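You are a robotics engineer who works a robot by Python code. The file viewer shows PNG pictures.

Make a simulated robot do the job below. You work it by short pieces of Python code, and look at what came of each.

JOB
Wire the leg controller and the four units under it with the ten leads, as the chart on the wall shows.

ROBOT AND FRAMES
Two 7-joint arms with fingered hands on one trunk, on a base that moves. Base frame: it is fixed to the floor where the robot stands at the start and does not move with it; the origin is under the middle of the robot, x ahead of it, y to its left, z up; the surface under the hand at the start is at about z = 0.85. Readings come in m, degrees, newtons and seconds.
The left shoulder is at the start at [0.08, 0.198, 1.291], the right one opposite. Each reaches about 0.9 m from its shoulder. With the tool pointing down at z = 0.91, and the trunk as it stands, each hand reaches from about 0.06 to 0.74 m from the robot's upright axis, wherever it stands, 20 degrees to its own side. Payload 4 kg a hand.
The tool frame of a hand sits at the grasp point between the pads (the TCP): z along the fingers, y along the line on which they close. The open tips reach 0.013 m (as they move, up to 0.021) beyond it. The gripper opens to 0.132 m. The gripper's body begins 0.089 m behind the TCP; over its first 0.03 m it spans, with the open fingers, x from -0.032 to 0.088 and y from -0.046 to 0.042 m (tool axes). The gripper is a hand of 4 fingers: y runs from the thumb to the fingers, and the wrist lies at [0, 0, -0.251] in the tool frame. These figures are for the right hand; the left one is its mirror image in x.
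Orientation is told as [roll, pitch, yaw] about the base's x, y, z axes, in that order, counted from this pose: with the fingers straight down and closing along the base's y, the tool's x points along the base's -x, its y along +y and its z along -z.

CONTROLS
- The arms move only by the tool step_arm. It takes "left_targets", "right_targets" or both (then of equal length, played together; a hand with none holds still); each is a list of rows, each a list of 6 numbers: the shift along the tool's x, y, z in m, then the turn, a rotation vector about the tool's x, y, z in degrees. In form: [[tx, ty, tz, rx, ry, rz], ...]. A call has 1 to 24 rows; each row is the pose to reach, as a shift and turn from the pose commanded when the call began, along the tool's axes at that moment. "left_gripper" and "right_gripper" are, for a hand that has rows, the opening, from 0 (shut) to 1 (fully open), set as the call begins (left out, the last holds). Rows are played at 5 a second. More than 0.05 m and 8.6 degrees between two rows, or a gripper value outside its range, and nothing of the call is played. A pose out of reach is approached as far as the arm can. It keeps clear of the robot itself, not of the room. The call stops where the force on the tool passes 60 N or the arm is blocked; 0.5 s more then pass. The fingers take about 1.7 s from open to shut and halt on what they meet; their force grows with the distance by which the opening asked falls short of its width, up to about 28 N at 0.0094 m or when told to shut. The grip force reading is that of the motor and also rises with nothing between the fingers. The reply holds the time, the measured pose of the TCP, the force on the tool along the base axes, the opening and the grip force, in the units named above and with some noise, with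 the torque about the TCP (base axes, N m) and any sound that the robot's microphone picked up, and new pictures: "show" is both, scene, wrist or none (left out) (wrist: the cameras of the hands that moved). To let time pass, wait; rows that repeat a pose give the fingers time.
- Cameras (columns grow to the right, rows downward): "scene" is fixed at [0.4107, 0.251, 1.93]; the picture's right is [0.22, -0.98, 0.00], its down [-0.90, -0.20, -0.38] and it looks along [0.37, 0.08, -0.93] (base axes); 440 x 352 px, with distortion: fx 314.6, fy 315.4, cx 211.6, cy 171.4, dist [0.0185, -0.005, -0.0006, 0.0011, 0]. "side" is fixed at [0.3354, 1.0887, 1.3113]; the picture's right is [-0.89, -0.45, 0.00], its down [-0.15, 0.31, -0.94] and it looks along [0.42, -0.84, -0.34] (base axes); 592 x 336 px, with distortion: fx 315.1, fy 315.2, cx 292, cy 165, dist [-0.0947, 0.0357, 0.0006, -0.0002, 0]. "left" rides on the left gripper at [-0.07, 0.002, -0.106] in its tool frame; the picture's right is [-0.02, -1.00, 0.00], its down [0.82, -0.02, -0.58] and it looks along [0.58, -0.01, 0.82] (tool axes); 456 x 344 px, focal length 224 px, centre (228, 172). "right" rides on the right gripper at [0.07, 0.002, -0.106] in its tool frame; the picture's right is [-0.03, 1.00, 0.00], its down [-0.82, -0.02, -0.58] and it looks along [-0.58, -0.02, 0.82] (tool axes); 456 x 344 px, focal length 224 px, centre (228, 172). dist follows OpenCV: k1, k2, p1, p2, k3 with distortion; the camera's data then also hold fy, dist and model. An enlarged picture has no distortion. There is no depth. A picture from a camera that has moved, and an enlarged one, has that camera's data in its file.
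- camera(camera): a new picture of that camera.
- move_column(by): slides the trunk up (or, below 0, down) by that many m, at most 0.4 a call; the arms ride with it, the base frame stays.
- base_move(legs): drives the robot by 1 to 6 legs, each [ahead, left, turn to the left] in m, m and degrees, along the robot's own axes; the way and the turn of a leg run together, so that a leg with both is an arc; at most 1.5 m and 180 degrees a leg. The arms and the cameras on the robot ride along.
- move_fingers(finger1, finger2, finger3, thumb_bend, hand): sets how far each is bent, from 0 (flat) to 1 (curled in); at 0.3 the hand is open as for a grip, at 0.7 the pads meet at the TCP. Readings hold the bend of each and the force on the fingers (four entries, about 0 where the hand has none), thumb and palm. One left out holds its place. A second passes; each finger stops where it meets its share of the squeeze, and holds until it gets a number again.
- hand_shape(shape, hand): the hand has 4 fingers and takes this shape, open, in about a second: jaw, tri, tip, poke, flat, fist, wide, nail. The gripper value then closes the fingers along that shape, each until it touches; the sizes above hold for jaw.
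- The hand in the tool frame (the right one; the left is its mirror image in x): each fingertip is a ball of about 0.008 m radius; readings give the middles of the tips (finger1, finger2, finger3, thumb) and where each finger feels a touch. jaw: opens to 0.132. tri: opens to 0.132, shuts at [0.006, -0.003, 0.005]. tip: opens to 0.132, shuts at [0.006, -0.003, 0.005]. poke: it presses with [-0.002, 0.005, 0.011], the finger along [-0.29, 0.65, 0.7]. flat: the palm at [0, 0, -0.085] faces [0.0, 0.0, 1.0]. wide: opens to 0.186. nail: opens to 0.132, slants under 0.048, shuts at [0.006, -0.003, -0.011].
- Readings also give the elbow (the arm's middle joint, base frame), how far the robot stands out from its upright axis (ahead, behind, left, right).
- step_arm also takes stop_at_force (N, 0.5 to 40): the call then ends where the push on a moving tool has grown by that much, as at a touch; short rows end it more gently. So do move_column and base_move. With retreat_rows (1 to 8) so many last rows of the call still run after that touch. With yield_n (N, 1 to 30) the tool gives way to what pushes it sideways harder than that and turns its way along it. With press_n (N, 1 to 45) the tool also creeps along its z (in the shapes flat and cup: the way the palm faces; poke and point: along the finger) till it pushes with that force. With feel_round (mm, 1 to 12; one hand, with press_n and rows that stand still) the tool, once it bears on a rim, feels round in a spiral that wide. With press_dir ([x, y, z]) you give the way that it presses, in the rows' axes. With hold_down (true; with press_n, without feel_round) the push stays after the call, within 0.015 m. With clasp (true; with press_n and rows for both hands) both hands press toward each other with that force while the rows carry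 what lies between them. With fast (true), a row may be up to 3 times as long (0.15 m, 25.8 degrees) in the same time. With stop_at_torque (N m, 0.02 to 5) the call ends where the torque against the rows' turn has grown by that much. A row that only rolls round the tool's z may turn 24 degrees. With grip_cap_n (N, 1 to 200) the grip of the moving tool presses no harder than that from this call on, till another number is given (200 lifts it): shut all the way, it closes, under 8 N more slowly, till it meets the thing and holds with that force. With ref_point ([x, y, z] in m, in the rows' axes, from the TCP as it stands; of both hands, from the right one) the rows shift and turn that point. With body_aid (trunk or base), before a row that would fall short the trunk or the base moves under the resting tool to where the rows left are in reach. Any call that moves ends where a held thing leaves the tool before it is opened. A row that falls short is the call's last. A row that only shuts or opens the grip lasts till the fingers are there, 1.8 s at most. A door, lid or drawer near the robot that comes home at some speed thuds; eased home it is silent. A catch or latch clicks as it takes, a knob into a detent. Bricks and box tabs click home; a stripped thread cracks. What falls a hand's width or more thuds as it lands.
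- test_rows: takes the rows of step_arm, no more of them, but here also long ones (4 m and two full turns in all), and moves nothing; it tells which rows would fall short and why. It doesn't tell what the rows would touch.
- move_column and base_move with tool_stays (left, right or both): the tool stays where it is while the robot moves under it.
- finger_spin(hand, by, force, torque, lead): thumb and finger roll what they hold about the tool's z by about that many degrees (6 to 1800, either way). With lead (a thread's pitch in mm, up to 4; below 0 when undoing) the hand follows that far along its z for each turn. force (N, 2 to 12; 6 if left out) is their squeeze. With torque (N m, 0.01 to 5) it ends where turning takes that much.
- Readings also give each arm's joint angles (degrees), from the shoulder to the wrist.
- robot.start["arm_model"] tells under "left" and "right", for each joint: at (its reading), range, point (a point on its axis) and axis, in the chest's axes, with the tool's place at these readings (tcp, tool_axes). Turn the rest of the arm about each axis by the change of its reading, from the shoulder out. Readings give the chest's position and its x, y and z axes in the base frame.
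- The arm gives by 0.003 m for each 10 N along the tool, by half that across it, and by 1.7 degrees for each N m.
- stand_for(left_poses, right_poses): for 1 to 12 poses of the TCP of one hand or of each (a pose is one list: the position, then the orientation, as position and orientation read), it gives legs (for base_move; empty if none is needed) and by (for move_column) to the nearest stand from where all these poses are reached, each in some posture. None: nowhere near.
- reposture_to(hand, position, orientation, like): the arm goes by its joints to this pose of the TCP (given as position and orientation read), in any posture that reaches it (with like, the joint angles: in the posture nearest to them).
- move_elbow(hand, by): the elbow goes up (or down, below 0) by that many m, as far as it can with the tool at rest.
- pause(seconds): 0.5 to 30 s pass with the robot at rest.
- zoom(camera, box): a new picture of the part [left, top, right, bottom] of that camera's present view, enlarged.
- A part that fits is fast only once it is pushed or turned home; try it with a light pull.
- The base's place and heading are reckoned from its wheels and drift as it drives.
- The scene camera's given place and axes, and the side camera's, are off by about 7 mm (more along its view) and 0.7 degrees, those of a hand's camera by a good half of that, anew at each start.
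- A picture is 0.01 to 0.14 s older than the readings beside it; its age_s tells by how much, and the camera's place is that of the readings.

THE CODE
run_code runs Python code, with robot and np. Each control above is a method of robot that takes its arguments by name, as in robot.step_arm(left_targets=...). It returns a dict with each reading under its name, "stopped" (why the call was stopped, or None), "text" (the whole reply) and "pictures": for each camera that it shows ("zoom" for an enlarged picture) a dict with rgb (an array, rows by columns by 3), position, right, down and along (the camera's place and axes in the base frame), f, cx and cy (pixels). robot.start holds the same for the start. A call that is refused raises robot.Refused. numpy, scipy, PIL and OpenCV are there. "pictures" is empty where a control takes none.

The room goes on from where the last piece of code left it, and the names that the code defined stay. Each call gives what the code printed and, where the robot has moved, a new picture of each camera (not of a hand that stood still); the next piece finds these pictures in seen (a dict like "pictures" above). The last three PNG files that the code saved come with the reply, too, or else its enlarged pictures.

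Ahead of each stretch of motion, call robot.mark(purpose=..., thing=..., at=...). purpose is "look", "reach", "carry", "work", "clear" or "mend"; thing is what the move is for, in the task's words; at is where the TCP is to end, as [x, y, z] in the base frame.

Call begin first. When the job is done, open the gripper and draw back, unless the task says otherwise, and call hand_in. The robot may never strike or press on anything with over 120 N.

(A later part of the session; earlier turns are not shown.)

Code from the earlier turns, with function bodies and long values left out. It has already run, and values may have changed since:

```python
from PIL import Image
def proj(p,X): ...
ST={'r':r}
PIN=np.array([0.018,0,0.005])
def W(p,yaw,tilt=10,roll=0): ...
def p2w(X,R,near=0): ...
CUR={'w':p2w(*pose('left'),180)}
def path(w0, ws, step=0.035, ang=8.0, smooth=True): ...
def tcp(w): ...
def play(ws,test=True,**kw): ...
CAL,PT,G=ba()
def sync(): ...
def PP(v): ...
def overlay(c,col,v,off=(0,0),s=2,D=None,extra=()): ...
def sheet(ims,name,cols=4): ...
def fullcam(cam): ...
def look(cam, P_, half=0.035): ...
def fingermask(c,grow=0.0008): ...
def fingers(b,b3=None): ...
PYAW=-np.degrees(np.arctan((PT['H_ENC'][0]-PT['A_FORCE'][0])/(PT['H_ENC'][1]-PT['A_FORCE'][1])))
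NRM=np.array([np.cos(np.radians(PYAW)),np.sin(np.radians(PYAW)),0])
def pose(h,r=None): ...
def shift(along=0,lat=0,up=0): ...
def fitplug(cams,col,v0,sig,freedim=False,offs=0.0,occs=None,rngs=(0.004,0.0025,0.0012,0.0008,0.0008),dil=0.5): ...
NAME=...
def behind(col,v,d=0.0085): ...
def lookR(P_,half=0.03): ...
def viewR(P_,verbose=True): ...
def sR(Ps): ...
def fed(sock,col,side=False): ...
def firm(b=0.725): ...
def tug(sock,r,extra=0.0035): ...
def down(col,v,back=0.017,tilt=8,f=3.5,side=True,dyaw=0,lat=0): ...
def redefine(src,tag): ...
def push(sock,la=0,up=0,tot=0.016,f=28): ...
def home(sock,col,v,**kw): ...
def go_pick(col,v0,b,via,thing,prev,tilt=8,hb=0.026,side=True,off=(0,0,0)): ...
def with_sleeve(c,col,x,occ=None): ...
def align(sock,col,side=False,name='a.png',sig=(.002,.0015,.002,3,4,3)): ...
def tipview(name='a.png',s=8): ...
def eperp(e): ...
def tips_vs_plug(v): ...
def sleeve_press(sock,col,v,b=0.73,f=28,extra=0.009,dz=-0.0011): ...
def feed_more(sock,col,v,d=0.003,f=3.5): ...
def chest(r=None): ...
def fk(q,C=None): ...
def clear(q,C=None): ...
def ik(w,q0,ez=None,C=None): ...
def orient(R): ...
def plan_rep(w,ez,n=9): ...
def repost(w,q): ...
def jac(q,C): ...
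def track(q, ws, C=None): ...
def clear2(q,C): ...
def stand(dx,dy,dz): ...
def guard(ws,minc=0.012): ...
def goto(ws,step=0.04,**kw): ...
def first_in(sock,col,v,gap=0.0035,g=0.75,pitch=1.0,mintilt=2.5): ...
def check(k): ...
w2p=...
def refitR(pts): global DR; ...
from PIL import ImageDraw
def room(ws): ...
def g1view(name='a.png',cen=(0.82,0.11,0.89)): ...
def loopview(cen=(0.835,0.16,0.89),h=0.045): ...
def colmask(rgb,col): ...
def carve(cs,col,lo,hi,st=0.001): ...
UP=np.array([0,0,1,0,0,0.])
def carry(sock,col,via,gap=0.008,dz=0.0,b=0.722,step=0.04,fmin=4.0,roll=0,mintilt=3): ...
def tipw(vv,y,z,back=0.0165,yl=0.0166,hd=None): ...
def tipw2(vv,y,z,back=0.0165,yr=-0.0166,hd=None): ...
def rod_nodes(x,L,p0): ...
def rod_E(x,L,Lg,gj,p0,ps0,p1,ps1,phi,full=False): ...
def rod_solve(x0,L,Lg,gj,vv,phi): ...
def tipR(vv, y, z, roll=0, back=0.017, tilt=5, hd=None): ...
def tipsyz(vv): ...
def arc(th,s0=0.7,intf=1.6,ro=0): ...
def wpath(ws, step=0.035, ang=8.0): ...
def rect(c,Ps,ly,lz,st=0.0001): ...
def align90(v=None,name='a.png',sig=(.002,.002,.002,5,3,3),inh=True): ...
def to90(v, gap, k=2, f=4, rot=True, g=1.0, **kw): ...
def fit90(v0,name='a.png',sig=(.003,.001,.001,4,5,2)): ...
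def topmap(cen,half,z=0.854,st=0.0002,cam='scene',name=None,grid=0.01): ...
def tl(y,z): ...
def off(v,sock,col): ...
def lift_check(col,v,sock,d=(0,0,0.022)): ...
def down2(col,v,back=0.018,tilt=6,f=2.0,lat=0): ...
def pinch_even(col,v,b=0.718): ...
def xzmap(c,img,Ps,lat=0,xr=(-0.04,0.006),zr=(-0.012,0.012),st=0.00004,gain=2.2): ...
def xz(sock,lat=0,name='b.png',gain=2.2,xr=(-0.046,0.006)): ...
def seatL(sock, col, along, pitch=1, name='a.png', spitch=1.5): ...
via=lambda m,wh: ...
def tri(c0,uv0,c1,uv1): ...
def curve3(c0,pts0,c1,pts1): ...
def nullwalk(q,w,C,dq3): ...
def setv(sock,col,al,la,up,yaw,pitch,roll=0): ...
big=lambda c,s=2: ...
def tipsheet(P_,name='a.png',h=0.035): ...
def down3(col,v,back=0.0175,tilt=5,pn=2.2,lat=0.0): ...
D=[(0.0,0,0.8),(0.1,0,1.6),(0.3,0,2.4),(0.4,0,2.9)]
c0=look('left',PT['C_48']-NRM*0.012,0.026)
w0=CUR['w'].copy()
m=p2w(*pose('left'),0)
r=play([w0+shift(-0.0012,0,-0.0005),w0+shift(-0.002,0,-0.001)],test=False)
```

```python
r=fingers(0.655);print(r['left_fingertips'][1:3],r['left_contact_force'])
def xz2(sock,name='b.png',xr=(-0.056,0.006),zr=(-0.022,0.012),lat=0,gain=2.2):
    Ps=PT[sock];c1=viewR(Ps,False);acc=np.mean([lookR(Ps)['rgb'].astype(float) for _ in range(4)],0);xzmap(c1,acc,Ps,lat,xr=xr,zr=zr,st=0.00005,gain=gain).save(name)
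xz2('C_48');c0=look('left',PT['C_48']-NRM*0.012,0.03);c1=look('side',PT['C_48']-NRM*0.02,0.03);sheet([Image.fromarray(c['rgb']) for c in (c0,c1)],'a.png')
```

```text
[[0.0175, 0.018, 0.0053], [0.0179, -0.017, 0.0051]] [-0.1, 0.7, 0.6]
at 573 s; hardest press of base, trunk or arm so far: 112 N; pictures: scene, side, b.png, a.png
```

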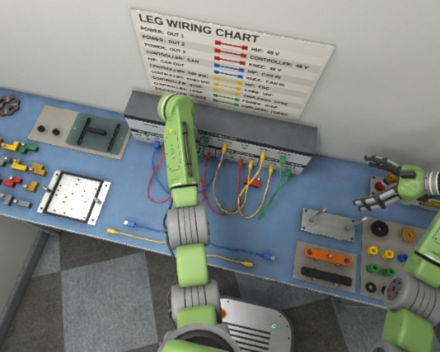

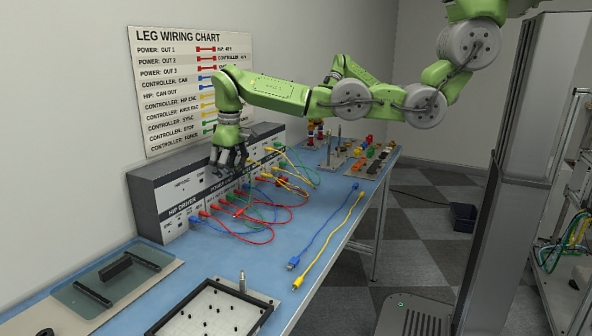

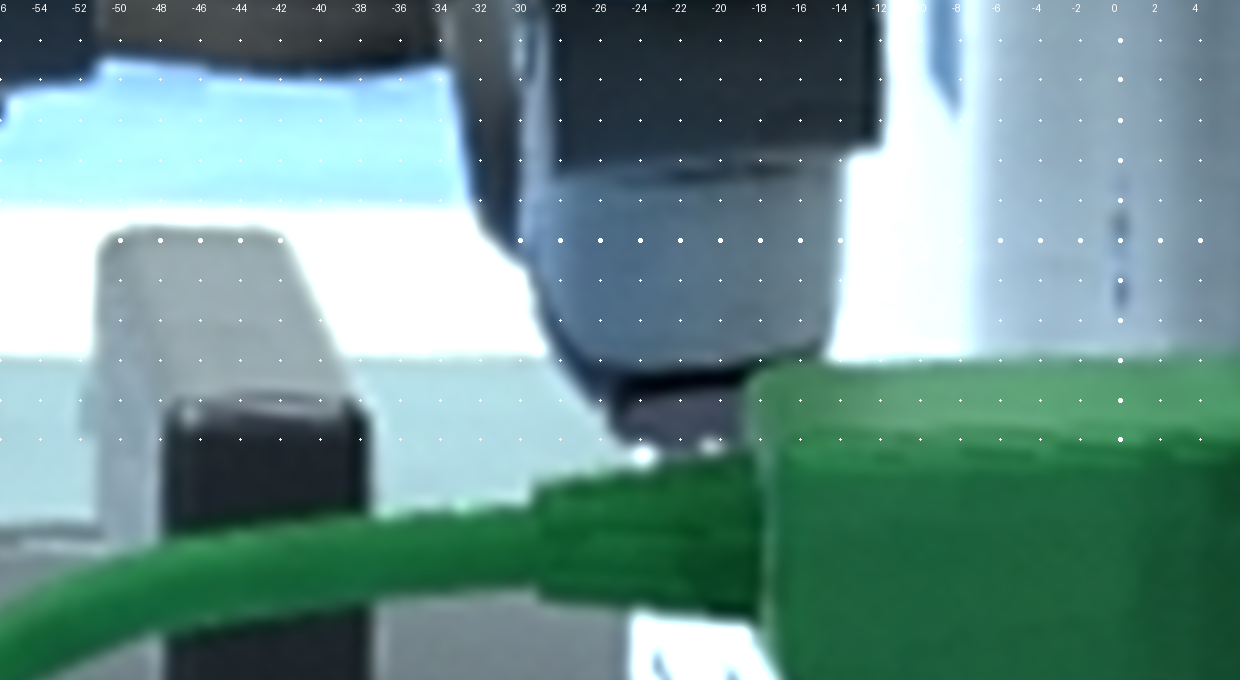

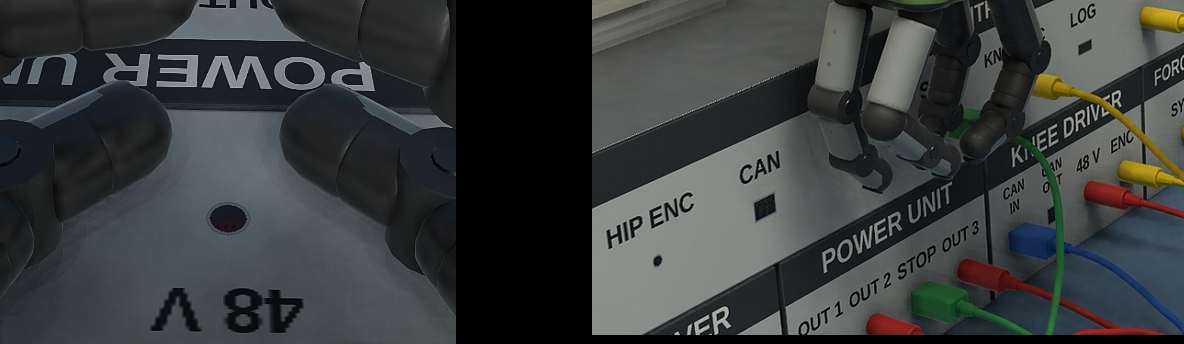

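```python
cs=g1view('a.png',(0.83,0.42,0.885))
cen=np.array([0.83,0.43,0.875]);cS=look('side',cen,0.035);cL=look('left',cen,0.05);cR=lookR(cen,0.04)
big(cS).save('b.png');big(cL).save('c.png')
```

```text
at 573 s; hardest press of base, trunk or arm so far: 112 N; pictures: a.png, b.png, c.png
```

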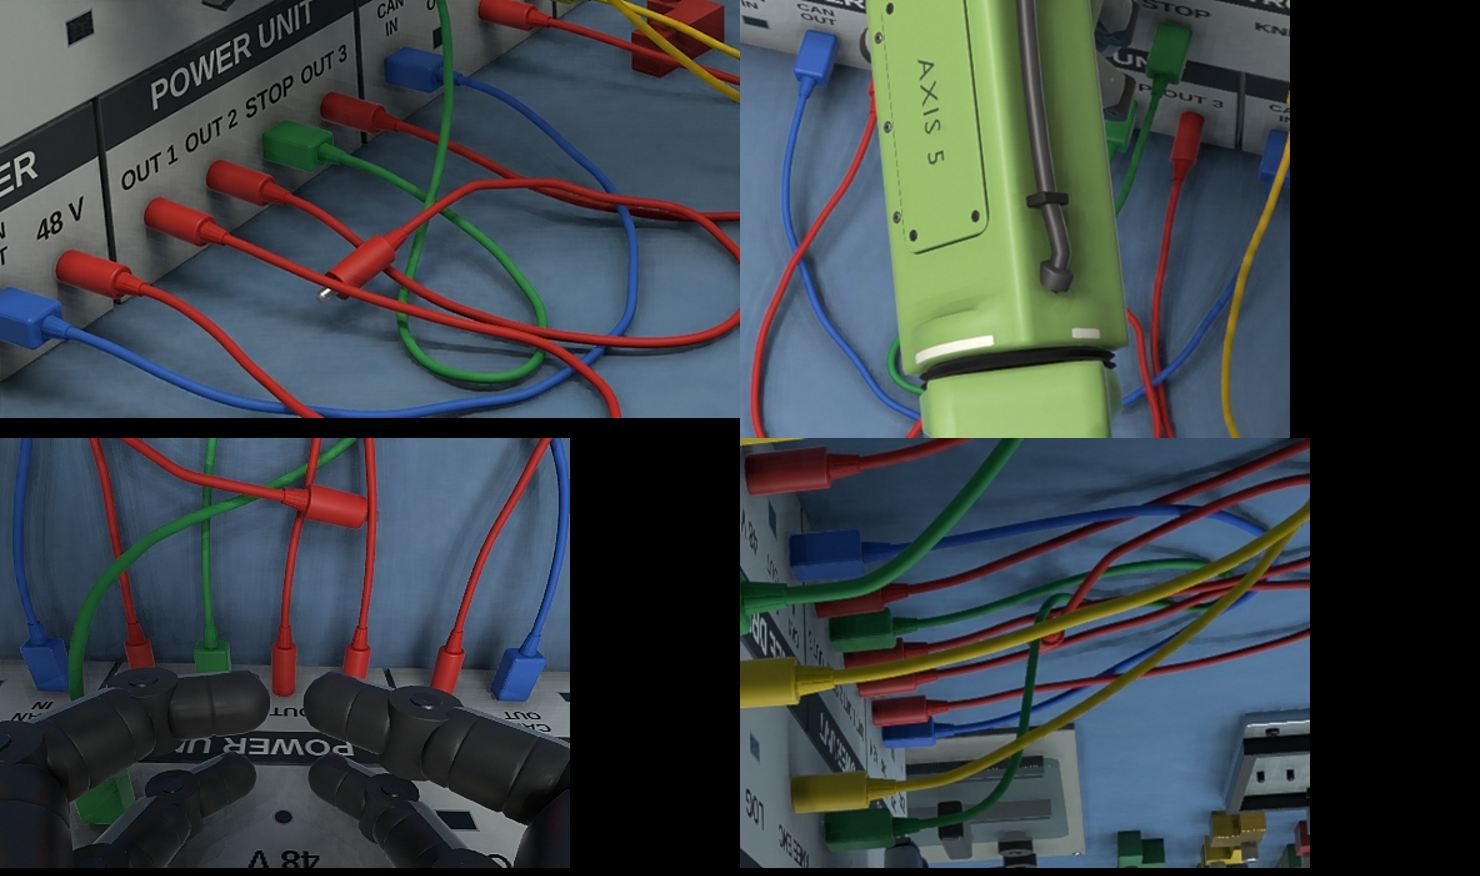

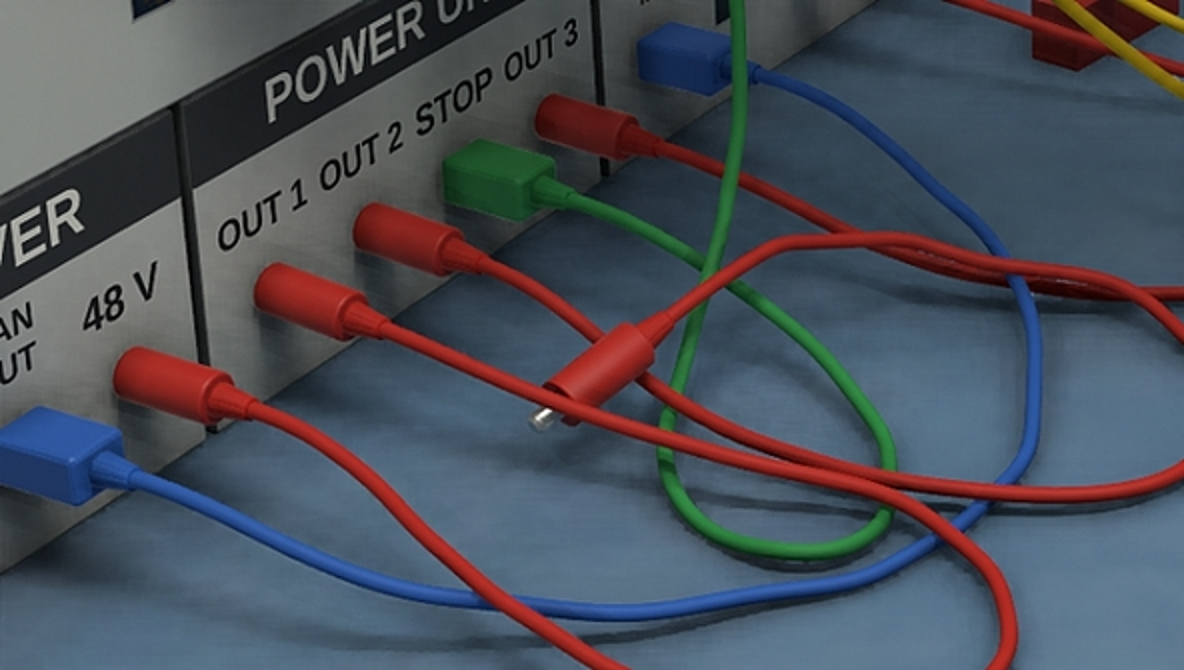

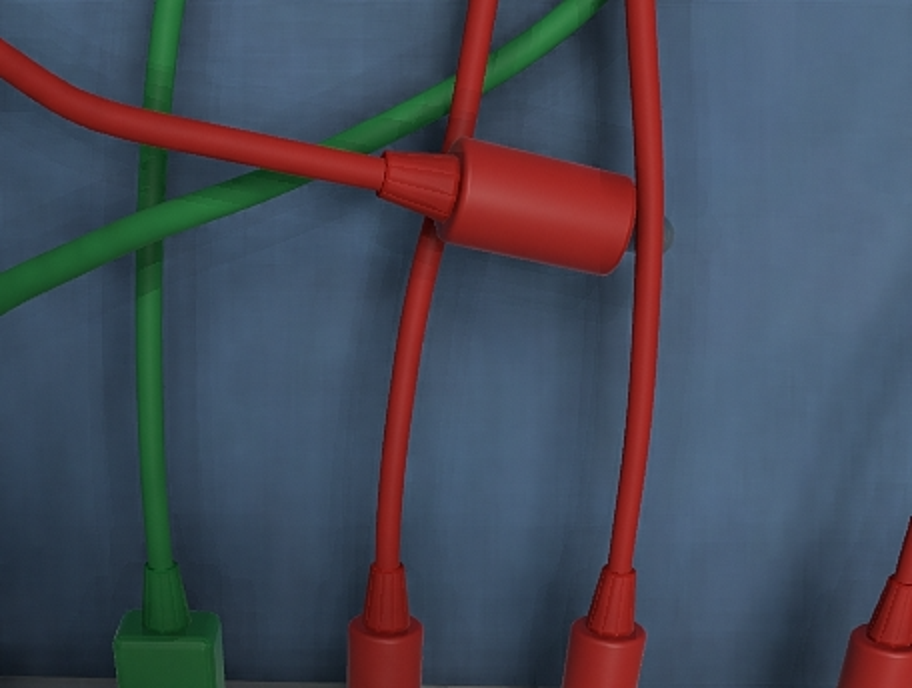

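```python
f_,e_=tri(cS,np.array((563,403))/2,cL,np.array((618,224))/2);b_,e2=tri(cS,np.array((638,340))/2,cL,np.array((452,190))/2);print(f_,e_,b_,e2)
d=f_-b_;v0=np.r_[f_,np.degrees(np.arctan2(d[1],d[0])),np.degrees(np.arctan2(d[2],np.hypot(*d[:2]))),0];print(v0)
x,ne,me=fitplug([cS,cL],'R',v0,(.003,.003,.003,8,8,.01),False,[0.7,0.7],rngs=(0.004,0.0025,0.0015,0.0012));print(x,ne,me);vR=x[:6].copy()
se,e3=tri(cS,np.array((670,317))/2,cL,np.array((384,173))/2);print('sleeve end',se,e3,'model',behind('R',vR,0.0105))
sheet([overlay(cS,'R',vR,x[9:11],1),overlay(cL,'R',vR,x[11:13],1)],'a.png')
cS2=cs[0];cL2=cs[2]
Gs=np.array([(446,10),(447,80),(443,140),(433,190),(422,240),(410,280),(403,320),(415,360)])/1.25
Gl=(np.array([(78,690),(80,630),(100,585),(140,545),(180,520),(220,505),(260,488),(300,470),(340,446)])-[0,438])/1.25
GC=curve3(cL2,Gl,cS2,Gs)
```

```text
[0.824  0.4535 0.8685] 0.00048141331812290734 [0.8191 0.4288 0.8747] 0.00022221172617305178
[  0.824    0.4535   0.8685  78.8008 -13.706    0.    ]
[  0.8244   0.4533   0.8686  77.7531 -13.4147   0.      -0.0358   0.1959   0.       0.0456   0.0113   0.0094   0.0284] [77, 76] 0.05507319972401649
sleeve end [0.8166 0.4192 0.8769] 0.0007669411248380363 model [0.8169 0.4191 0.8769]
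[ 62.4 201.6] [0.865 0.333 0.933] 23.5 [357.   8.]
[ 64.  153.6] [0.971 0.207 0.664] 0.0 [329. 283.]
[ 80.  117.6] [0.849 0.34  0.893] 0.0 [357.  82.]
[112.   85.6] [0.817 0.382 0.957] 1.1 [357.   8.]
[144.   65.6] [0.82  0.383 0.911] 0.0 [357.  92.]
[176.   53.6] [0.819 0.394 0.885] 0.0 [347. 149.]
[208.  40.] [0.816 0.409 0.868] 0.0 [337. 193.]
[240.   25.6] [0.81  0.426 0.861] 0.0 [328. 223.]
[272.    6.4] [0.802 0.443 0.857] 0.0 [323. 250.]
at 573 s; hardest press of base, trunk or arm so far: 112 N; pictures: a.png
```

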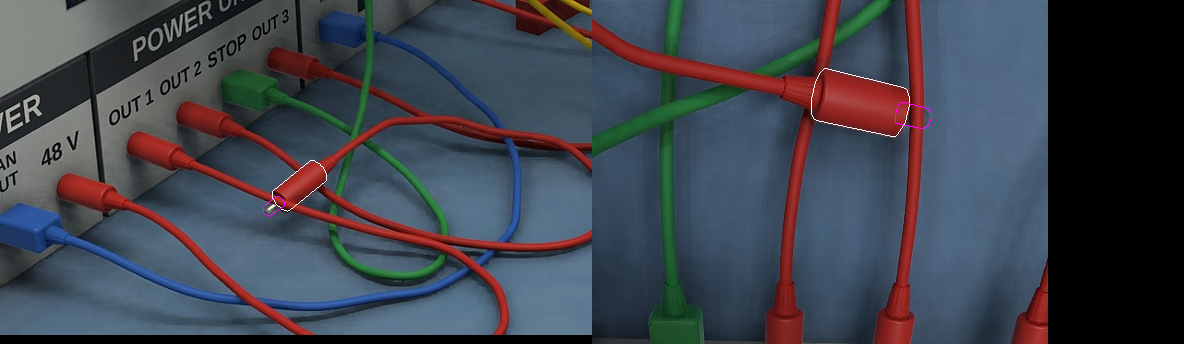

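```python
cen=np.array([0.84,0.39,0.92]);cS3=look('side',cen,0.07);cR3=lookR(cen,0.08);cL3=fullcam('left')
def skel(G,step=0.004):
    # thin a carved cloud to rough centre points
    out=[];G=G.copy()
    while len(G):
        p=G[0];k=np.linalg.norm(G-p,axis=1)<step;c=G[k].mean(0);k=np.linalg.norm(G-c,axis=1)<step*1.3;out.append(G[k].mean(0));k[0]=True;G=G[~k]
    return np.array(out)
Gg=carve([cS3,cR3,cL3],'G',(0.79,0.34,0.853),(0.90,0.45,0.985));Gs_=skel(Gg,0.006);print(len(Gg));print(Gs_[np.argsort(Gs_[:,2])].round(3))
sheet([Image.fromarray(c['rgb']) for c in (cS3,cR3,cL3)],'a.png')
```

```text
13522
[[0.813 0.426 0.854]
 [0.852 0.341 0.856]
 [0.816 0.416 0.856]
 [0.814 0.419 0.861]
 [0.821 0.402 0.863]
 [0.816 0.412 0.863]
 [0.807 0.388 0.866]
 [0.898 0.37  0.867]
 [0.898 0.376 0.867]
 [0.823 0.395 0.867]
 [0.82  0.402 0.868]
 [0.894 0.373 0.868]
 [0.819 0.386 0.869]
 [0.815 0.388 0.871]
 [0.829 0.384 0.873]
 [0.899 0.385 0.875]
 [0.839 0.384 0.875]
 [0.888 0.384 0.876]
 [0.895 0.388 0.877]
 [0.83  0.373 0.878]
 [0.849 0.384 0.878]
 [0.894 0.377 0.878]
 [0.82  0.401 0.878]
 [0.822 0.392 0.879]
 [0.896 0.382 0.879]
 [0.898 0.374 0.879]
 [0.859 0.383 0.879]
 [0.869 0.383 0.88 ]
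 [0.878 0.384 0.881]
 [0.885 0.389 0.881]
 [0.884 0.378 0.882]
 [0.834 0.364 0.882]
 [0.892 0.377 0.883]
 [0.823 0.384 0.883]
 [0.892 0.388 0.884]
 [0.839 0.355 0.886]
 [0.887 0.382 0.887]
 [0.892 0.382 0.89 ]
 [0.844 0.347 0.89 ]
 [0.823 0.388 0.891]
 [0.848 0.341 0.893]
 [0.824 0.38  0.897]
 [0.824 0.382 0.903]
 [0.825 0.373 0.905]
 [0.827 0.366 0.908]
 [0.825 0.377 0.912]
 [0.827 0.369 0.917]
 [0.829 0.366 0.928]
 [0.831 0.363 0.935]
 [0.834 0.362 0.947]
 [0.838 0.395 0.948]
 [0.838 0.36  0.956]
 [0.845 0.358 0.963]
 [0.898 0.358 0.964]
 [0.859 0.354 0.967]
 [0.853 0.357 0.968]
 [0.894 0.36  0.968]
 [0.899 0.345 0.968]
 [0.897 0.35  0.97 ]
 [0.887 0.363 0.974]
 [0.891 0.355 0.975]
 [0.897 0.348 0.977]
 [0.795 0.427 0.979]]
at 573 s; hardest press of base, trunk or arm so far: 112 N; pictures: a.png
```

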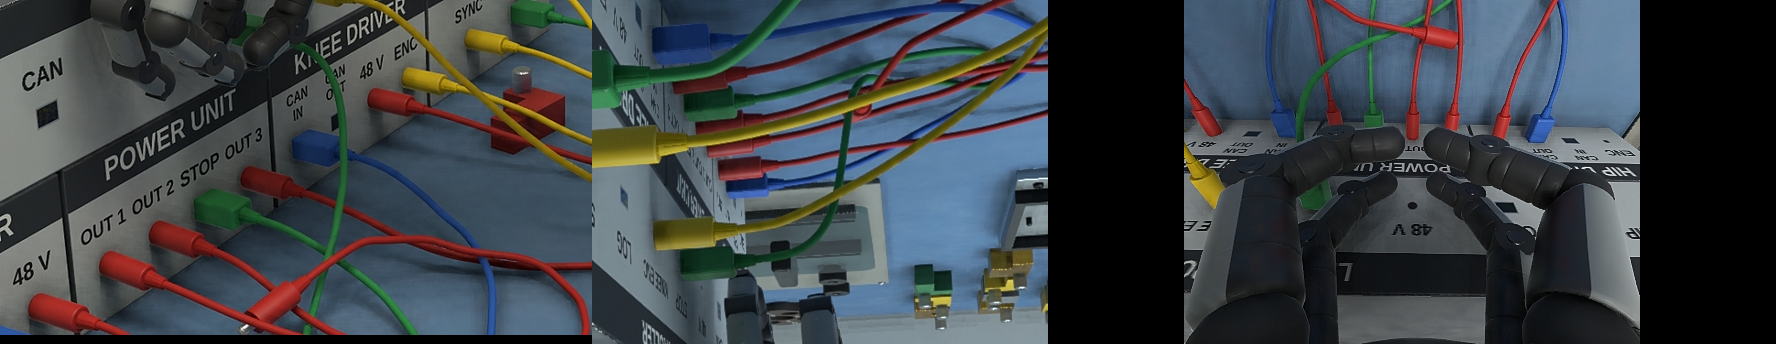

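```python
def dense(P_,n=8): P_=np.array(P_);return np.concatenate([np.linspace(a,b,n,endpoint=False) for a,b in zip(P_[:-1],P_[1:])]+[P_[-1:]])
GCd=dense([(0.814,0.419,0.861),(0.82,0.402,0.873),(0.822,0.392,0.881),(0.823,0.386,0.891),(0.824,0.379,0.902),(0.826,0.373,0.913),(0.829,0.366,0.928),(0.834,0.362,0.947),(0.845,0.358,0.963),(0.859,0.355,0.969),(0.88,0.354,0.971)])
def chains(w,op=0.013):
    X,R=w2p(w);o={}
    for s,nm in((1,'R'),(-1,'L')):
        o['rear'+nm]=X+dense([(-0.018,s*0.012,-0.011),(-0.018,s*0.036,-0.019),(-0.018,s*0.053,-0.04),(-0.018,s*0.04,-0.085)])@R.T
        o['front'+nm]=X+dense([(0.018,s*op,0.005),(0.018,s*0.036,-0.012),(0.018,s*0.052,-0.04),(0.018,s*0.04,-0.085)])@R.T
    return o
pp=behind('R',vR,0.007);print(pp)
q=np.array(ST['r']['left_joint angles']);m=sync()
for ti in (-5,-10,-14,-18,-22,-26):
    w=W(pp,vR[3],ti);ch=chains(w);cl={k:round((np.linalg.norm(c[:,None]-GCd[None],axis=2).min()-0.0105)*1e3,1) for k,c in ch.items()}
    res=[]
    for db in ((0,0,0),(0,0,-0.1),(0.022,0.114,0),(0.022,0.114,-0.06)):
        C=chest();C=(C[0]+np.array(db),)+tuple(C[1:]);P=path(m,[W([0.82,0.43,0.99],30,0),w+UP*0.06,w],step=0.02);o=track(q,P,C);res.append((round(o[-1][1],1),o[-1][0].round(0).tolist()))
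    print(ti,cl,'panel',round((PT['C_48'][0]-ch['frontR'][:,0].max()-0.011)*1e3));[print('    ',a) for a in res]
```

```text
[0.8177 0.4224 0.8761]
-5 {'rearR': np.float64(-7.8), 'frontR': np.float64(8.1), 'rearL': np.float64(14.8), 'frontL': np.float64(8.2)} panel 28
     (np.float64(0.0), [21.0, 25.0, 55.0, 8.0, 40.0, -110.0, 2.0])
     (np.float64(0.0), [21.0, 25.0, 67.0, 7.0, 50.0, -127.0, 13.0])
     (np.float64(0.0), [9.0, 6.0, 73.0, 12.0, 42.0, -113.0, 16.0])
     (np.float64(0.0), [9.0, 6.0, 84.0, 6.0, 46.0, -121.0, 20.0])
-10 {'rearR': np.float64(-5.0), 'frontR': np.float64(8.1), 'rearL': np.float64(15.5), 'frontL': np.float64(8.2)} panel 27
     (np.float64(0.0), [23.0, 30.0, 50.0, 5.0, 44.0, -111.0, 1.0])
     (np.float64(0.0), [23.0, 30.0, 61.0, 7.0, 56.0, -131.0, 14.0])
     (np.float64(0.0), [11.0, 9.0, 72.0, 9.0, 47.0, -114.0, 14.0])
     (np.float64(0.0), [11.0, 9.0, 80.0, 6.0, 52.0, -124.0, 20.0])
-14 {'rearR': np.float64(-2.5), 'frontR': np.float64(8.1), 'rearL': np.float64(16.3), 'frontL': np.float64(8.2)} panel 26
     (np.float64(0.0), [24.0, 35.0, 44.0, 5.0, 49.0, -113.0, 0.0])
     (np.float64(0.0), [24.0, 33.0, 56.0, 8.0, 61.0, -134.0, 15.0])
     (np.float64(0.0), [13.0, 12.0, 70.0, 6.0, 51.0, -115.0, 13.0])
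     (np.float64(0.0), [13.0, 12.0, 77.0, 7.0, 58.0, -126.0, 21.0])
-18 {'rearR': np.float64(0.1), 'frontR': np.float64(8.1), 'rearL': np.float64(17.3), 'frontL': np.float64(8.2)} panel 26
     (np.float64(0.0), [25.0, 40.0, 37.0, 6.0, 53.0, -115.0, -0.0])
     (np.float64(0.0), [25.0, 38.0, 51.0, 8.0, 66.0, -137.0, 17.0])
     (np.float64(0.0), [15.0, 15.0, 66.0, 5.0, 55.0, -117.0, 12.0])
     (np.float64(0.0), [15.0, 14.0, 73.0, 7.0, 63.0, -129.0, 21.0])
-22 {'rearR': np.float64(2.7), 'frontR': np.float64(8.1), 'rearL': np.float64(18.5), 'frontL': np.float64(8.2)} panel 25
     (np.float64(0.0), [27.0, 47.0, 28.0, 7.0, 56.0, -117.0, -1.0])
     (np.float64(0.0), [27.0, 42.0, 44.0, 9.0, 71.0, -139.0, 18.0])
     (np.float64(0.0), [17.0, 18.0, 62.0, 6.0, 60.0, -119.0, 12.0])
     (np.float64(0.0), [17.0, 17.0, 69.0, 8.0, 68.0, -132.0, 22.0])
-26 {'rearR': np.float64(5.4), 'frontR': np.float64(8.1), 'rearL': np.float64(19.9), 'frontL': np.float64(8.2)} panel 24
     (np.float64(0.0), [28.0, 55.0, 14.0, 9.0, 60.0, -118.0, -2.0])
     (np.float64(0.0), [28.0, 47.0, 37.0, 9.0, 76.0, -141.0, 19.0])
     (np.float64(0.0), [18.0, 22.0, 57.0, 6.0, 64.0, -122.0, 12.0])
     (np.float64(0.0), [18.0, 20.0, 65.0, 8.0, 73.0, -135.0, 23.0])
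at 573 s; hardest press of base, trunk or arm so far: 112 N; pictures: none, as the robot has not moved
```

```python
P2C=curve3(cL,np.array([(387,560),(392,450),(405,350),(420,270),(432,228)])/2,cS,np.array([(485,263),(520,281),(550,300),(590,330),(650,382),(700,417)])/2)
ti=-19;wg=W(pp,vR[3],ti);ch=chains(wg);print({k:round((np.linalg.norm(c[:,None]-dense(P2C)[None],axis=2).min()-0.010)*1e3,1) for k,c in ch.items()})
zt=w2p(wg)[1][:,2];hov=wg-np.r_[zt*0.022,0,0,0]
P=path(m,[W([0.835,0.44,0.985],10,3),W([0.823,0.452,0.97],70,-15),wg-np.r_[zt*0.06,0,0,0],hov],step=0.03);guard(P);room(P)
print(min(np.linalg.norm(c[:,None]-GCd[None],axis=2).min()-0.0105 for w_ in P for c in chains(w_,0.017).values()))
q1=track(q,P)[-1][0]
P2=path(wg,[wg-np.r_[zt*0.03,0,0,0],W([0.81,0.44,0.95],50,-12),W([0.82,0.425,0.975],0,-5),W(PT['C_48']-NRM*0.05,PYAW,-5),W(PT['C_48']-NRM*0.022,PYAW,-5)],step=0.03);o=track(q1,P2);print(o[-1],max(a[1] for a in o));room(P2)
```

```text
[193.5 280. ] [0.871 0.42  0.879] 0.0 [242. 132.]
[196. 225.] [0.855 0.421 0.875] 0.1 [269. 146.]
[202.5 175. ] [0.841 0.423 0.871] 0.1 [290. 161.]
[210. 135.] [0.831 0.425 0.868] 0.0 [305. 173.]
[216. 114.] [0.825 0.427 0.867] 0.0 [312. 180.]
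{'rearR': np.float64(37.4), 'frontR': np.float64(-0.9), 'rearL': np.float64(43.4), 'frontL': np.float64(12.5)}
column room min 178 mm at row 2/12, end q [  26.   43.   37.    6.   55. -119.    2.] max err 0.2
room mm {'rod': 415, 'panel': 23, 'right': 466}
0.01721766430976892
(array([  17.6361,   51.7003,   25.4869,   20.4525,   44.2834, -128.2498,  -63.3094]), np.float64(0.004627217662478422), 0.2388466057539437) 0.08636067169731643
room mm {'rod': 414, 'panel': 7, 'right': 466}
at 573 s; hardest press of base, trunk or arm so far: 112 N; pictures: none, as the robot has not moved
```

```python
robot.mark(purpose='mend',thing='fallen red plug: take it by the sleeve',at=tcp(wg))
fingers(0.672);m=sync()
r=goto([W([0.835,0.44,0.985],10,3),W([0.823,0.452,0.97],70,-15),wg-np.r_[zt*0.06,0,0,0],hov],step=0.03);print(r['left_contact_force'],r['left_fingertips'][1:3],CUR['m'],hov)
def airfit(col,v,name='a.png',cams=('left','side','right'),so=(0.3,1.5,1.0),sig=(.002,.002,.002,4,4,.01)):
    cen=v[:3]-PP(v)[1][:,0]*0.018;cs=[lookR(cen,0.03) if c=='right' else look(c,cen,0.03) for c in cams]
    x,ne,me=fitplug(cs,col,v,sig,False,list(so[:len(cs)]),occs=[fingermask(c) for c in cs],rngs=(0.003,0.002,0.0015,0.001));print('plug',x[:6].round(4),ne,round(me,2),'offs',x[9:].round(1))
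    sheet([overlay(c,col,x[:6],x[9+2*i:11+2*i],1) for i,c in enumerate(cs)],name);return x[:6],cs
def tips3(v):
    Xp,Rp=PP(v);X,R=pose('left')
    for k,nm in((1,'right'),(2,'left')):
        t=Rp.T@(X+R@np.array(ST['r']['left_fingertips'][k])-Xp);print(nm,'tip back %.1f lateral %.1f above %.1f'%(-t[0]*1e3,t[1]*1e3,t[2]*1e3))
    t=Rp.T@(X+R@PIN-Xp);print('PIN back %.1f lateral %.1f above %.1f'%(-t[0]*1e3,t[1]*1e3,t[2]*1e3))
v,cs=airfit('R',vR,cams=('left','side'));tips3(v)
```

```text
column room min 178 mm at row 2/12, end q [  26.   43.   36.    6.   55. -119.    2.] max err 0.1
[-0.7, 0.5, 0.3] [[0.0186, 0.0129, 0.0049], [0.0177, -0.0125, 0.0044]] [  0.8217   0.4286   0.8959  77.4865 -19.1739   0.3325] [  0.8192   0.4294   0.8969  77.7531 -19.       0.    ]
plug [  0.827    0.4557   0.8702  78.4034 -11.9188  -0.    ] [39, 76] 0.24 offs [-0.1  0.1  7.   2. ]
right tip back 31.9 lateral -13.2 above 19.4
left tip back 32.4 lateral 12.2 above 20.2
PIN back 32.3 lateral -0.3 above 19.5
at 577 s; hardest press of base, trunk or arm so far: 112 N; pictures: scene, left, side, a.png
```

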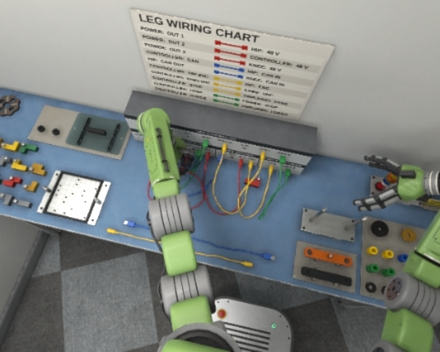

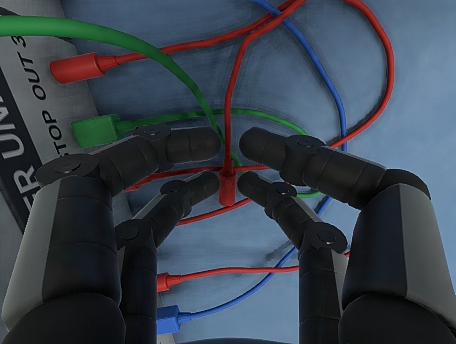

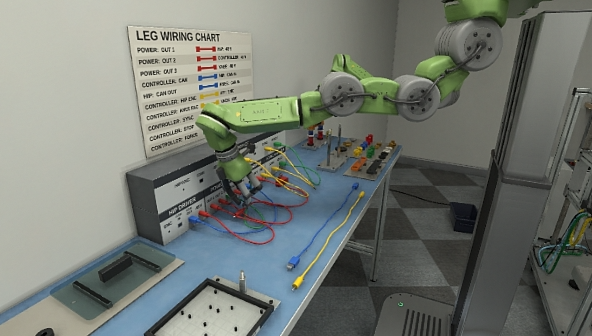

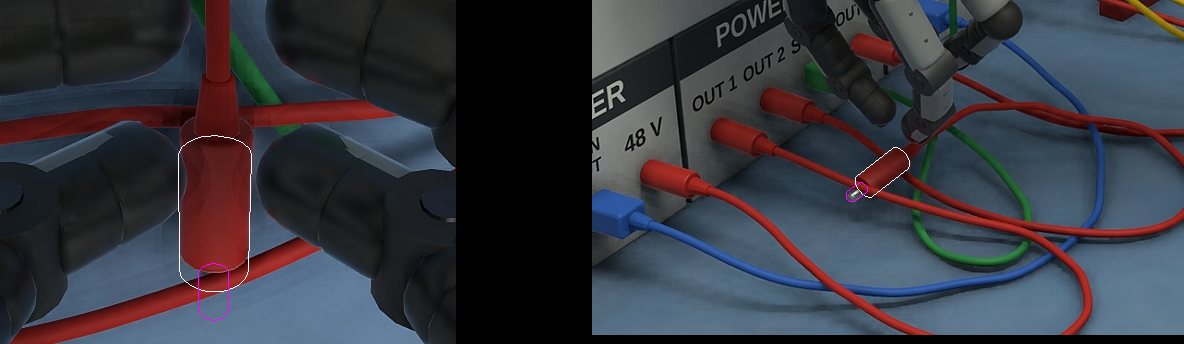

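```python
cL,cS=cs
for nm,p,uv in (('sleeve end',behind('R',vR,0.0105),(218,80)),('rear',behind('R',vR,0.0),(217,133)),('front',vR[:3],(214,254))):
    print(nm,np.round(proj(cL,p),1),uv)
overlay(cL,'R',vR,(0,0),2).save('a.png')
im=overlay(cS,'R',vR,(0,0),2);d=ImageDraw.Draw(im);X,R=pose('left')
for k in range(4):
    t=X+R@np.array(ST['r']['left_fingertips'][k]);a_,b_=np.array(proj(cS,t))*2;rr=0.008*cS['f']/((t-cS['position'])@cS['along'])*2;d.ellipse([a_-rr,b_-rr,a_+rr,b_+rr],outline='yellow')
im.save('b.png');print(cS['f']/((t-cS['position'])@cS['along'])*2e-3,'px/mm side',cS['right'],cS['down'],cL['right'],cL['down'],cL['f']/((pp-cL['position'])@cL['along'])*1e-3)
```

```text
sleeve end [230.9  79.9] (218, 80)
rear [229.2 134.9] (217, 133)
front [225.4 254.8] (214, 254)
4.110559124927962 px/mm side [-0.8943 -0.4475  0.005 ] [-0.1614  0.312  -0.9362] [-0.9811  0.1932  0.0137] [0.1893 0.941  0.2805] 5.992116912414439
at 577 s; hardest press of base, trunk or arm so far: 112 N; pictures: a.png, b.png
```

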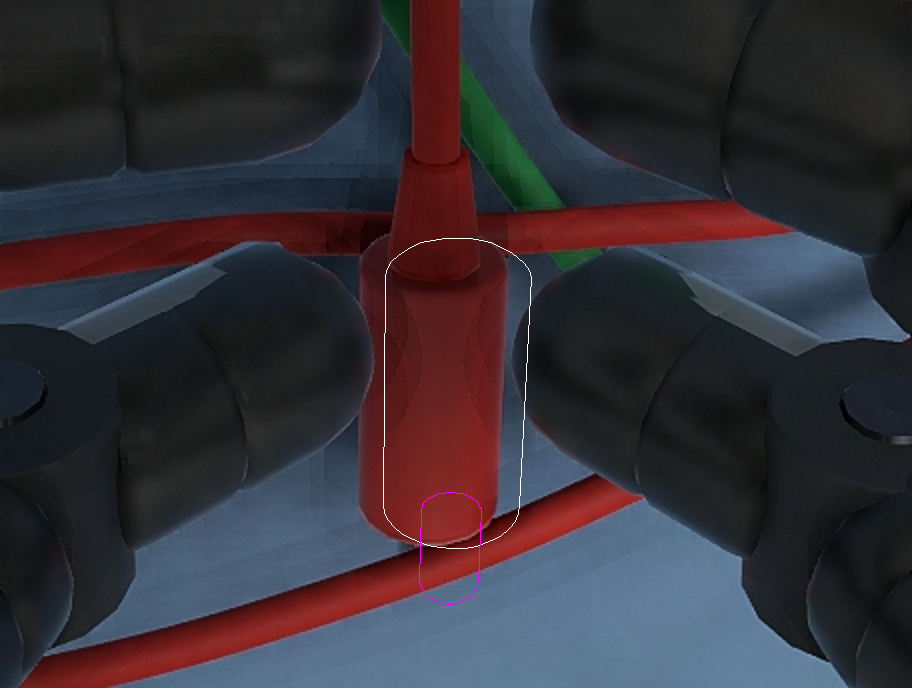

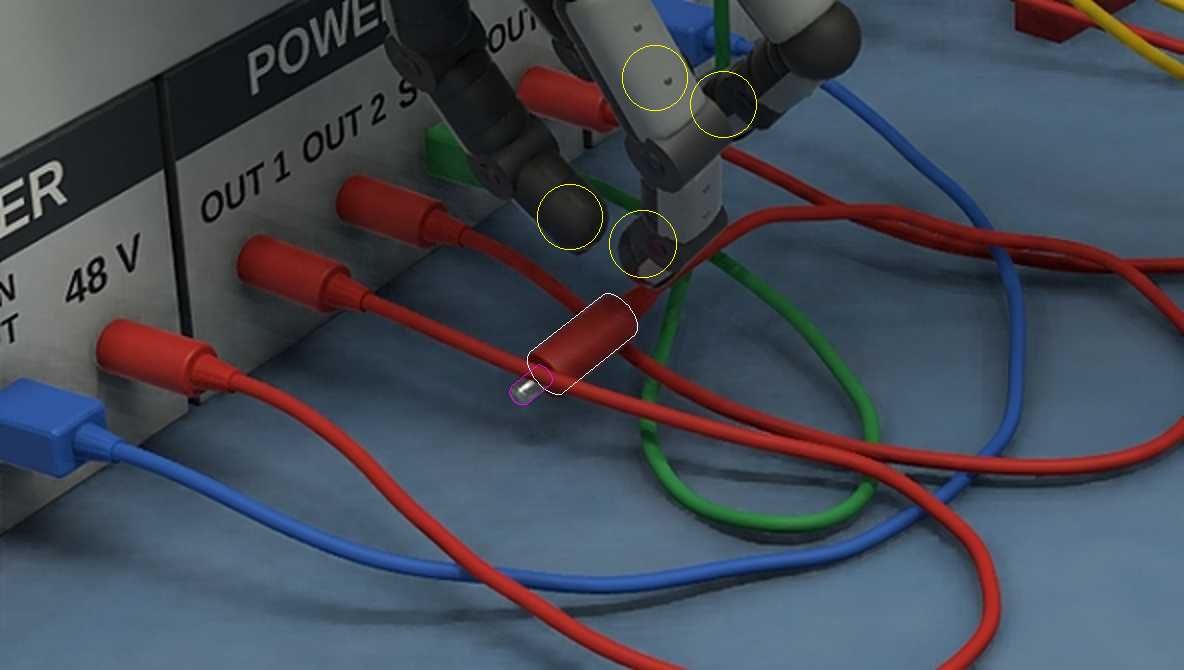

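```python
eH=np.array([0.002,-0.0003,-0.0007])
wg=W(behind('R',vR,0.0068)+eH+[0,0,-0.0008],vR[3]+0.3,-19);m=sync()
r=play([m+(wg-m)*t for t in (0.45,0.75,0.92,1.0)],test=False,stop_at_force=2.5);print(r['left_contact_force'],r.get('left_touch'),((CUR['m']-wg)[:3]*1e3).round(1))
def pair(v,e,name=('a.png','b.png')):
    cen=behind('R',v,0.0);cL=look('left',cen+e,0.025);cS=look('side',cen,0.025);X,R=pose('left');out=[]
    for c,ee,nm in ((cL,e,name[0]),(cS,e*0,name[1])):
        vv=v.copy();vv[:3]+=ee;im=overlay(c,'R',vv,(0,0),2);d=ImageDraw.Draw(im)
        for k in (1,2):
            t=X+R@np.array(ST['r']['left_fingertips'][k])-e+ee;a_,b_=np.array(proj(c,t))*2;rr=0.008*c['f']/((t-c['position'])@c['along'])*2;d.ellipse([a_-rr,b_-rr,a_+rr,b_+rr],outline='yellow')
        im.save(nm)
    vv=v.copy();vv[:3]+=e;tips3(vv);return cL,cS
cL,cS=pair(vR,eH)
```

```text
[0.0, 0.4, 0.1] None [-1.3  1.1  0.1]
right tip back 30.7 lateral -11.4 above -0.4
left tip back 31.6 lateral 14.0 above 0.2
PIN back 31.3 lateral 1.5 above -0.5
at 578 s; hardest press of base, trunk or arm so far: 112 N; pictures: scene, left, side, a.png, b.png
```

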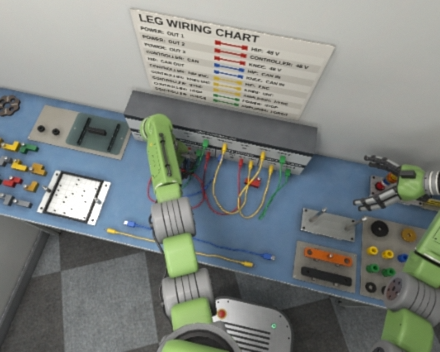

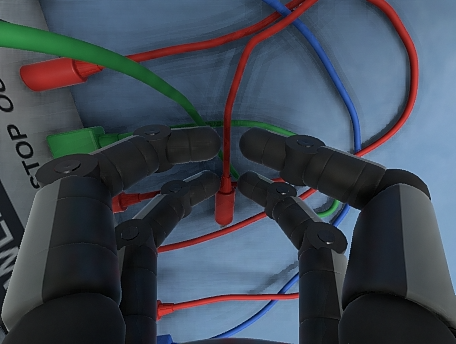

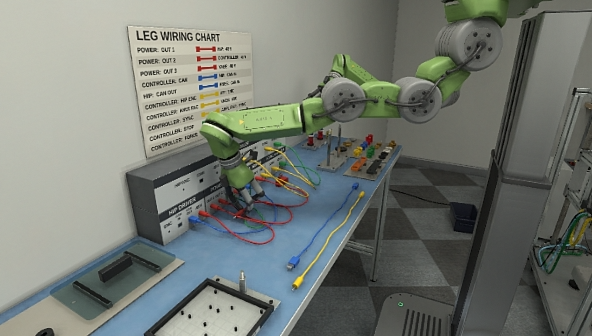

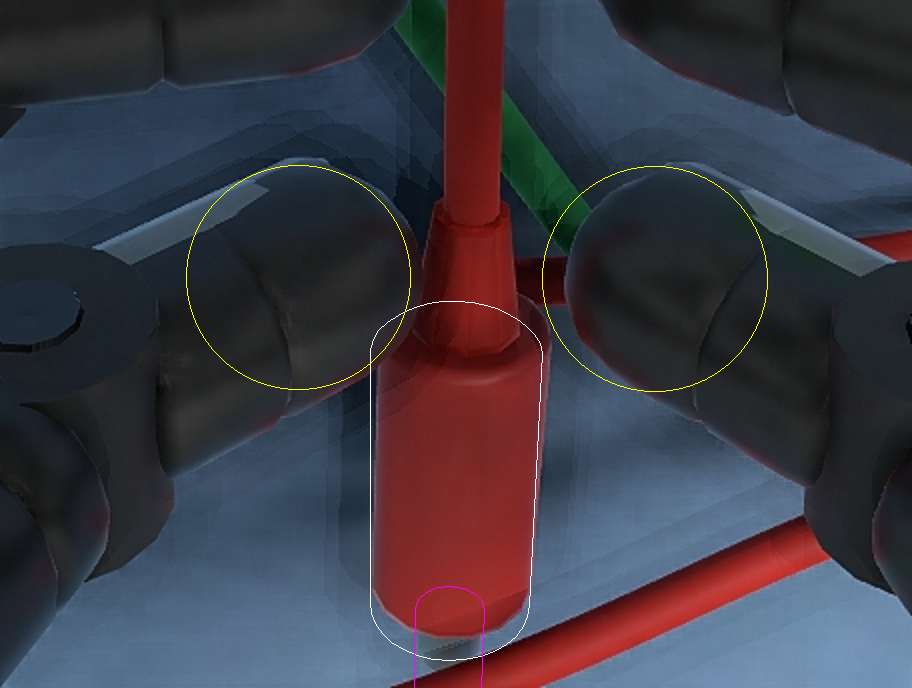

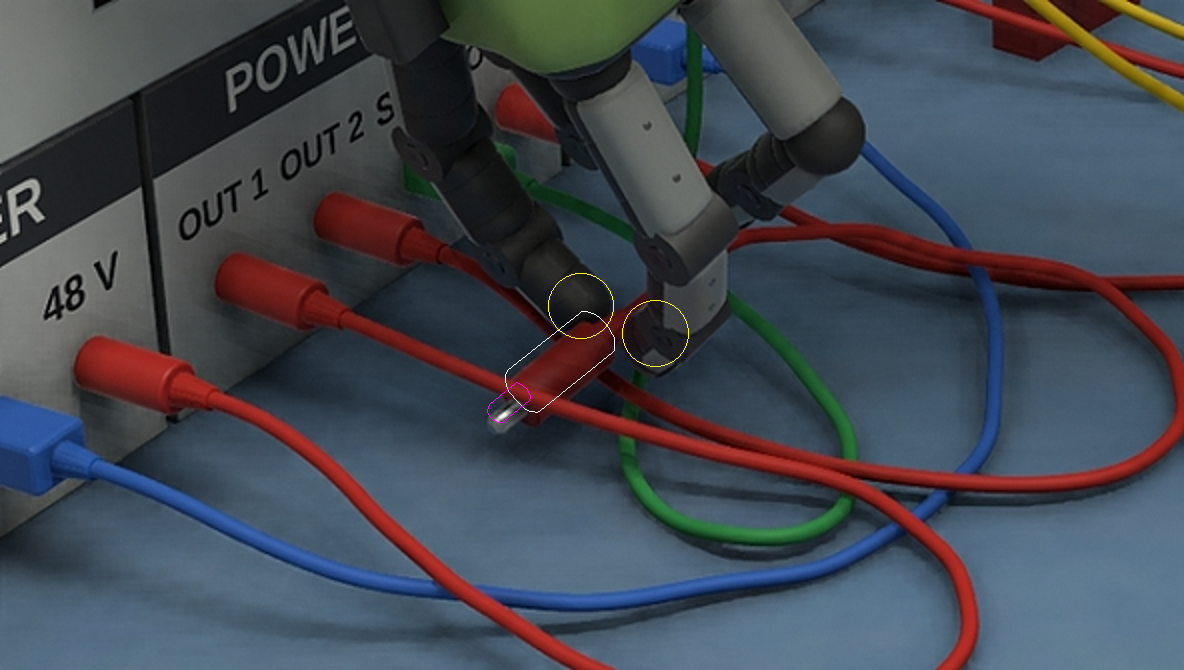

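```python
Rp=PP(vR)[1];w1=wg.copy();w1[5]=-11;w1[:3]+=-Rp[:,0]*0.0003+np.array([0,0,-0.0002])
print(w2p(w1)[1][:,2],w2p(wg)[1][:,2],Rp[:,0]@w2p(w1)[1][:,1])
r=play([wg+(w1-wg)*0.5,w1,w1],test=True,stop_at_force=2.5);print(r['left_contact_force'],r.get('left_touch'),((CUR['m']-w1)[:3]*1e3).round(1))
cL,cS=pair(vR,eH)
```

```text
[ 0.1091 -0.3559 -0.9281] [-0.0674 -0.3185 -0.9455] -0.03926763996539564
[0.7, -1.2, -0.2] None [-0.9  2.4  1.3]
right tip back 30.4 lateral -11.3 above 3.2
left tip back 30.4 lateral 13.8 above -1.0
PIN back 30.5 lateral 1.4 above 0.8
at 579 s; hardest press of base, trunk or arm so far: 112 N; pictures: scene, left, side, a.png, b.png
```

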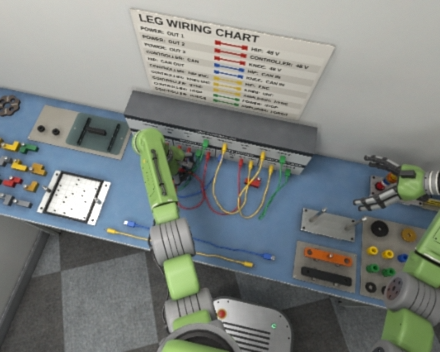

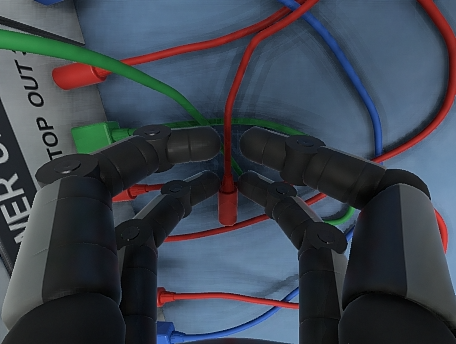

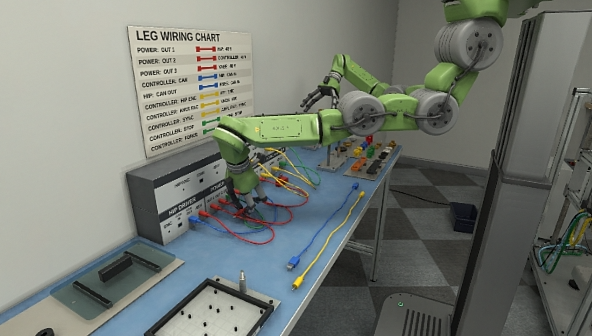

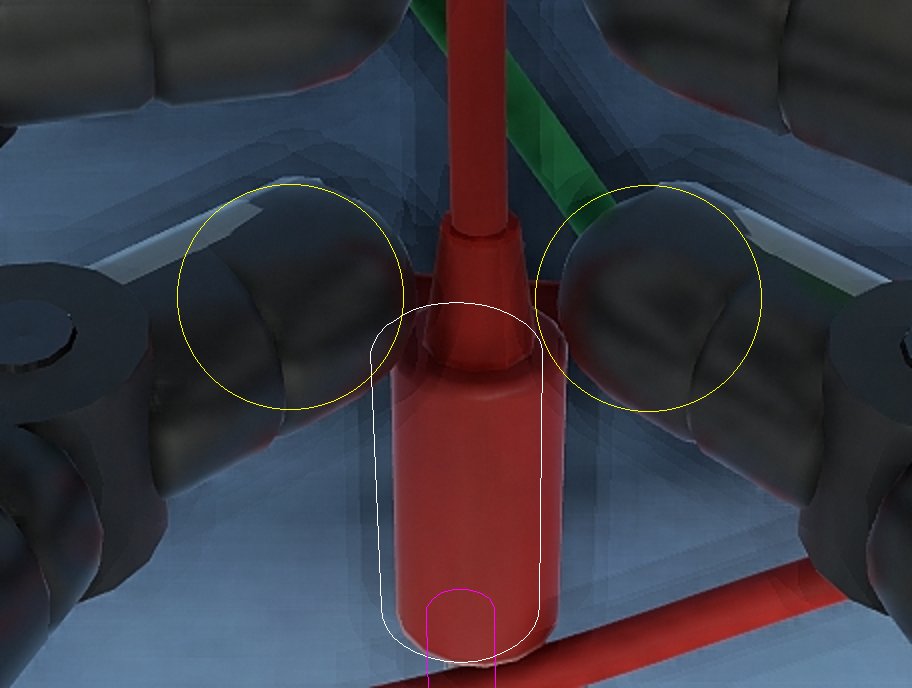

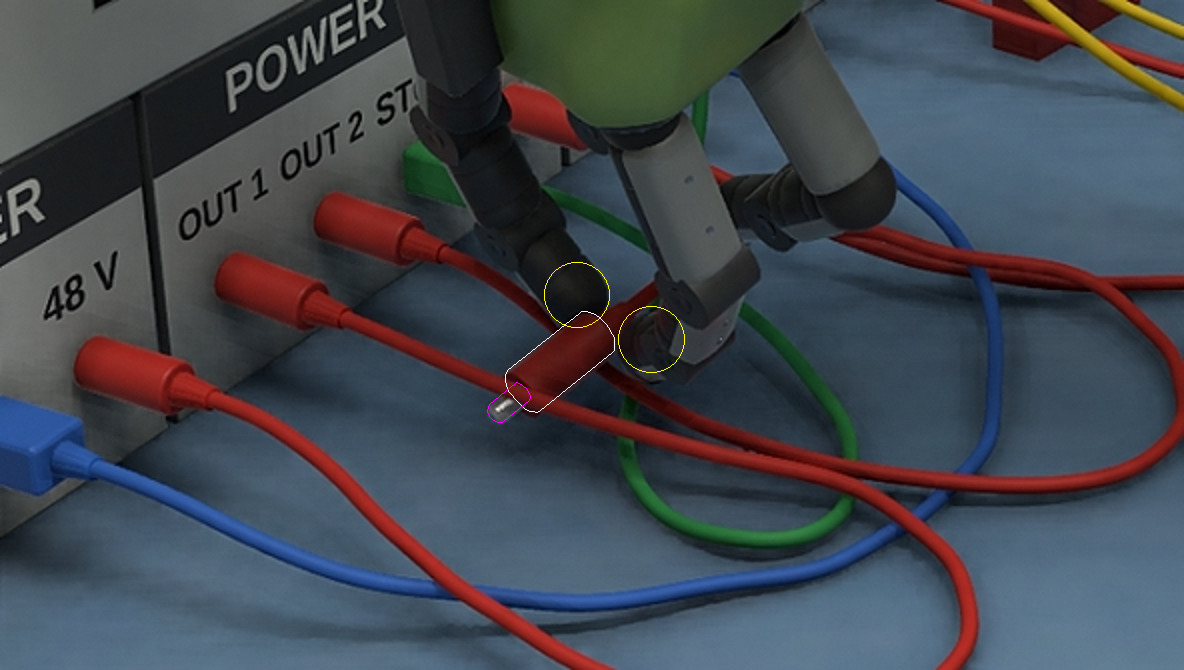

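```python
w2=w1.copy();w2[:3]+=-Rp[:,0]*0.0004-Rp[:,2]*0.0008
r=play([w2,w2],test=False);print(r['left_contact_force'],r.get('left_touch'),((CUR['m']-w2)[:3]*1e3).round(1))
eH=np.array([0.0007,0.0,-0.0007]);cL,cS=pair(vR,eH)
```

```text
[0.4, 0.5, 0.4] None [-0.1  2.6  1.2]
right tip back 30.4 lateral -13.4 above 2.4
left tip back 30.5 lateral 11.7 above -1.8
PIN back 30.6 lateral -0.7 above -0.0
at 580 s; hardest press of base, trunk or arm so far: 112 N; pictures: scene, side, a.png, b.png
```

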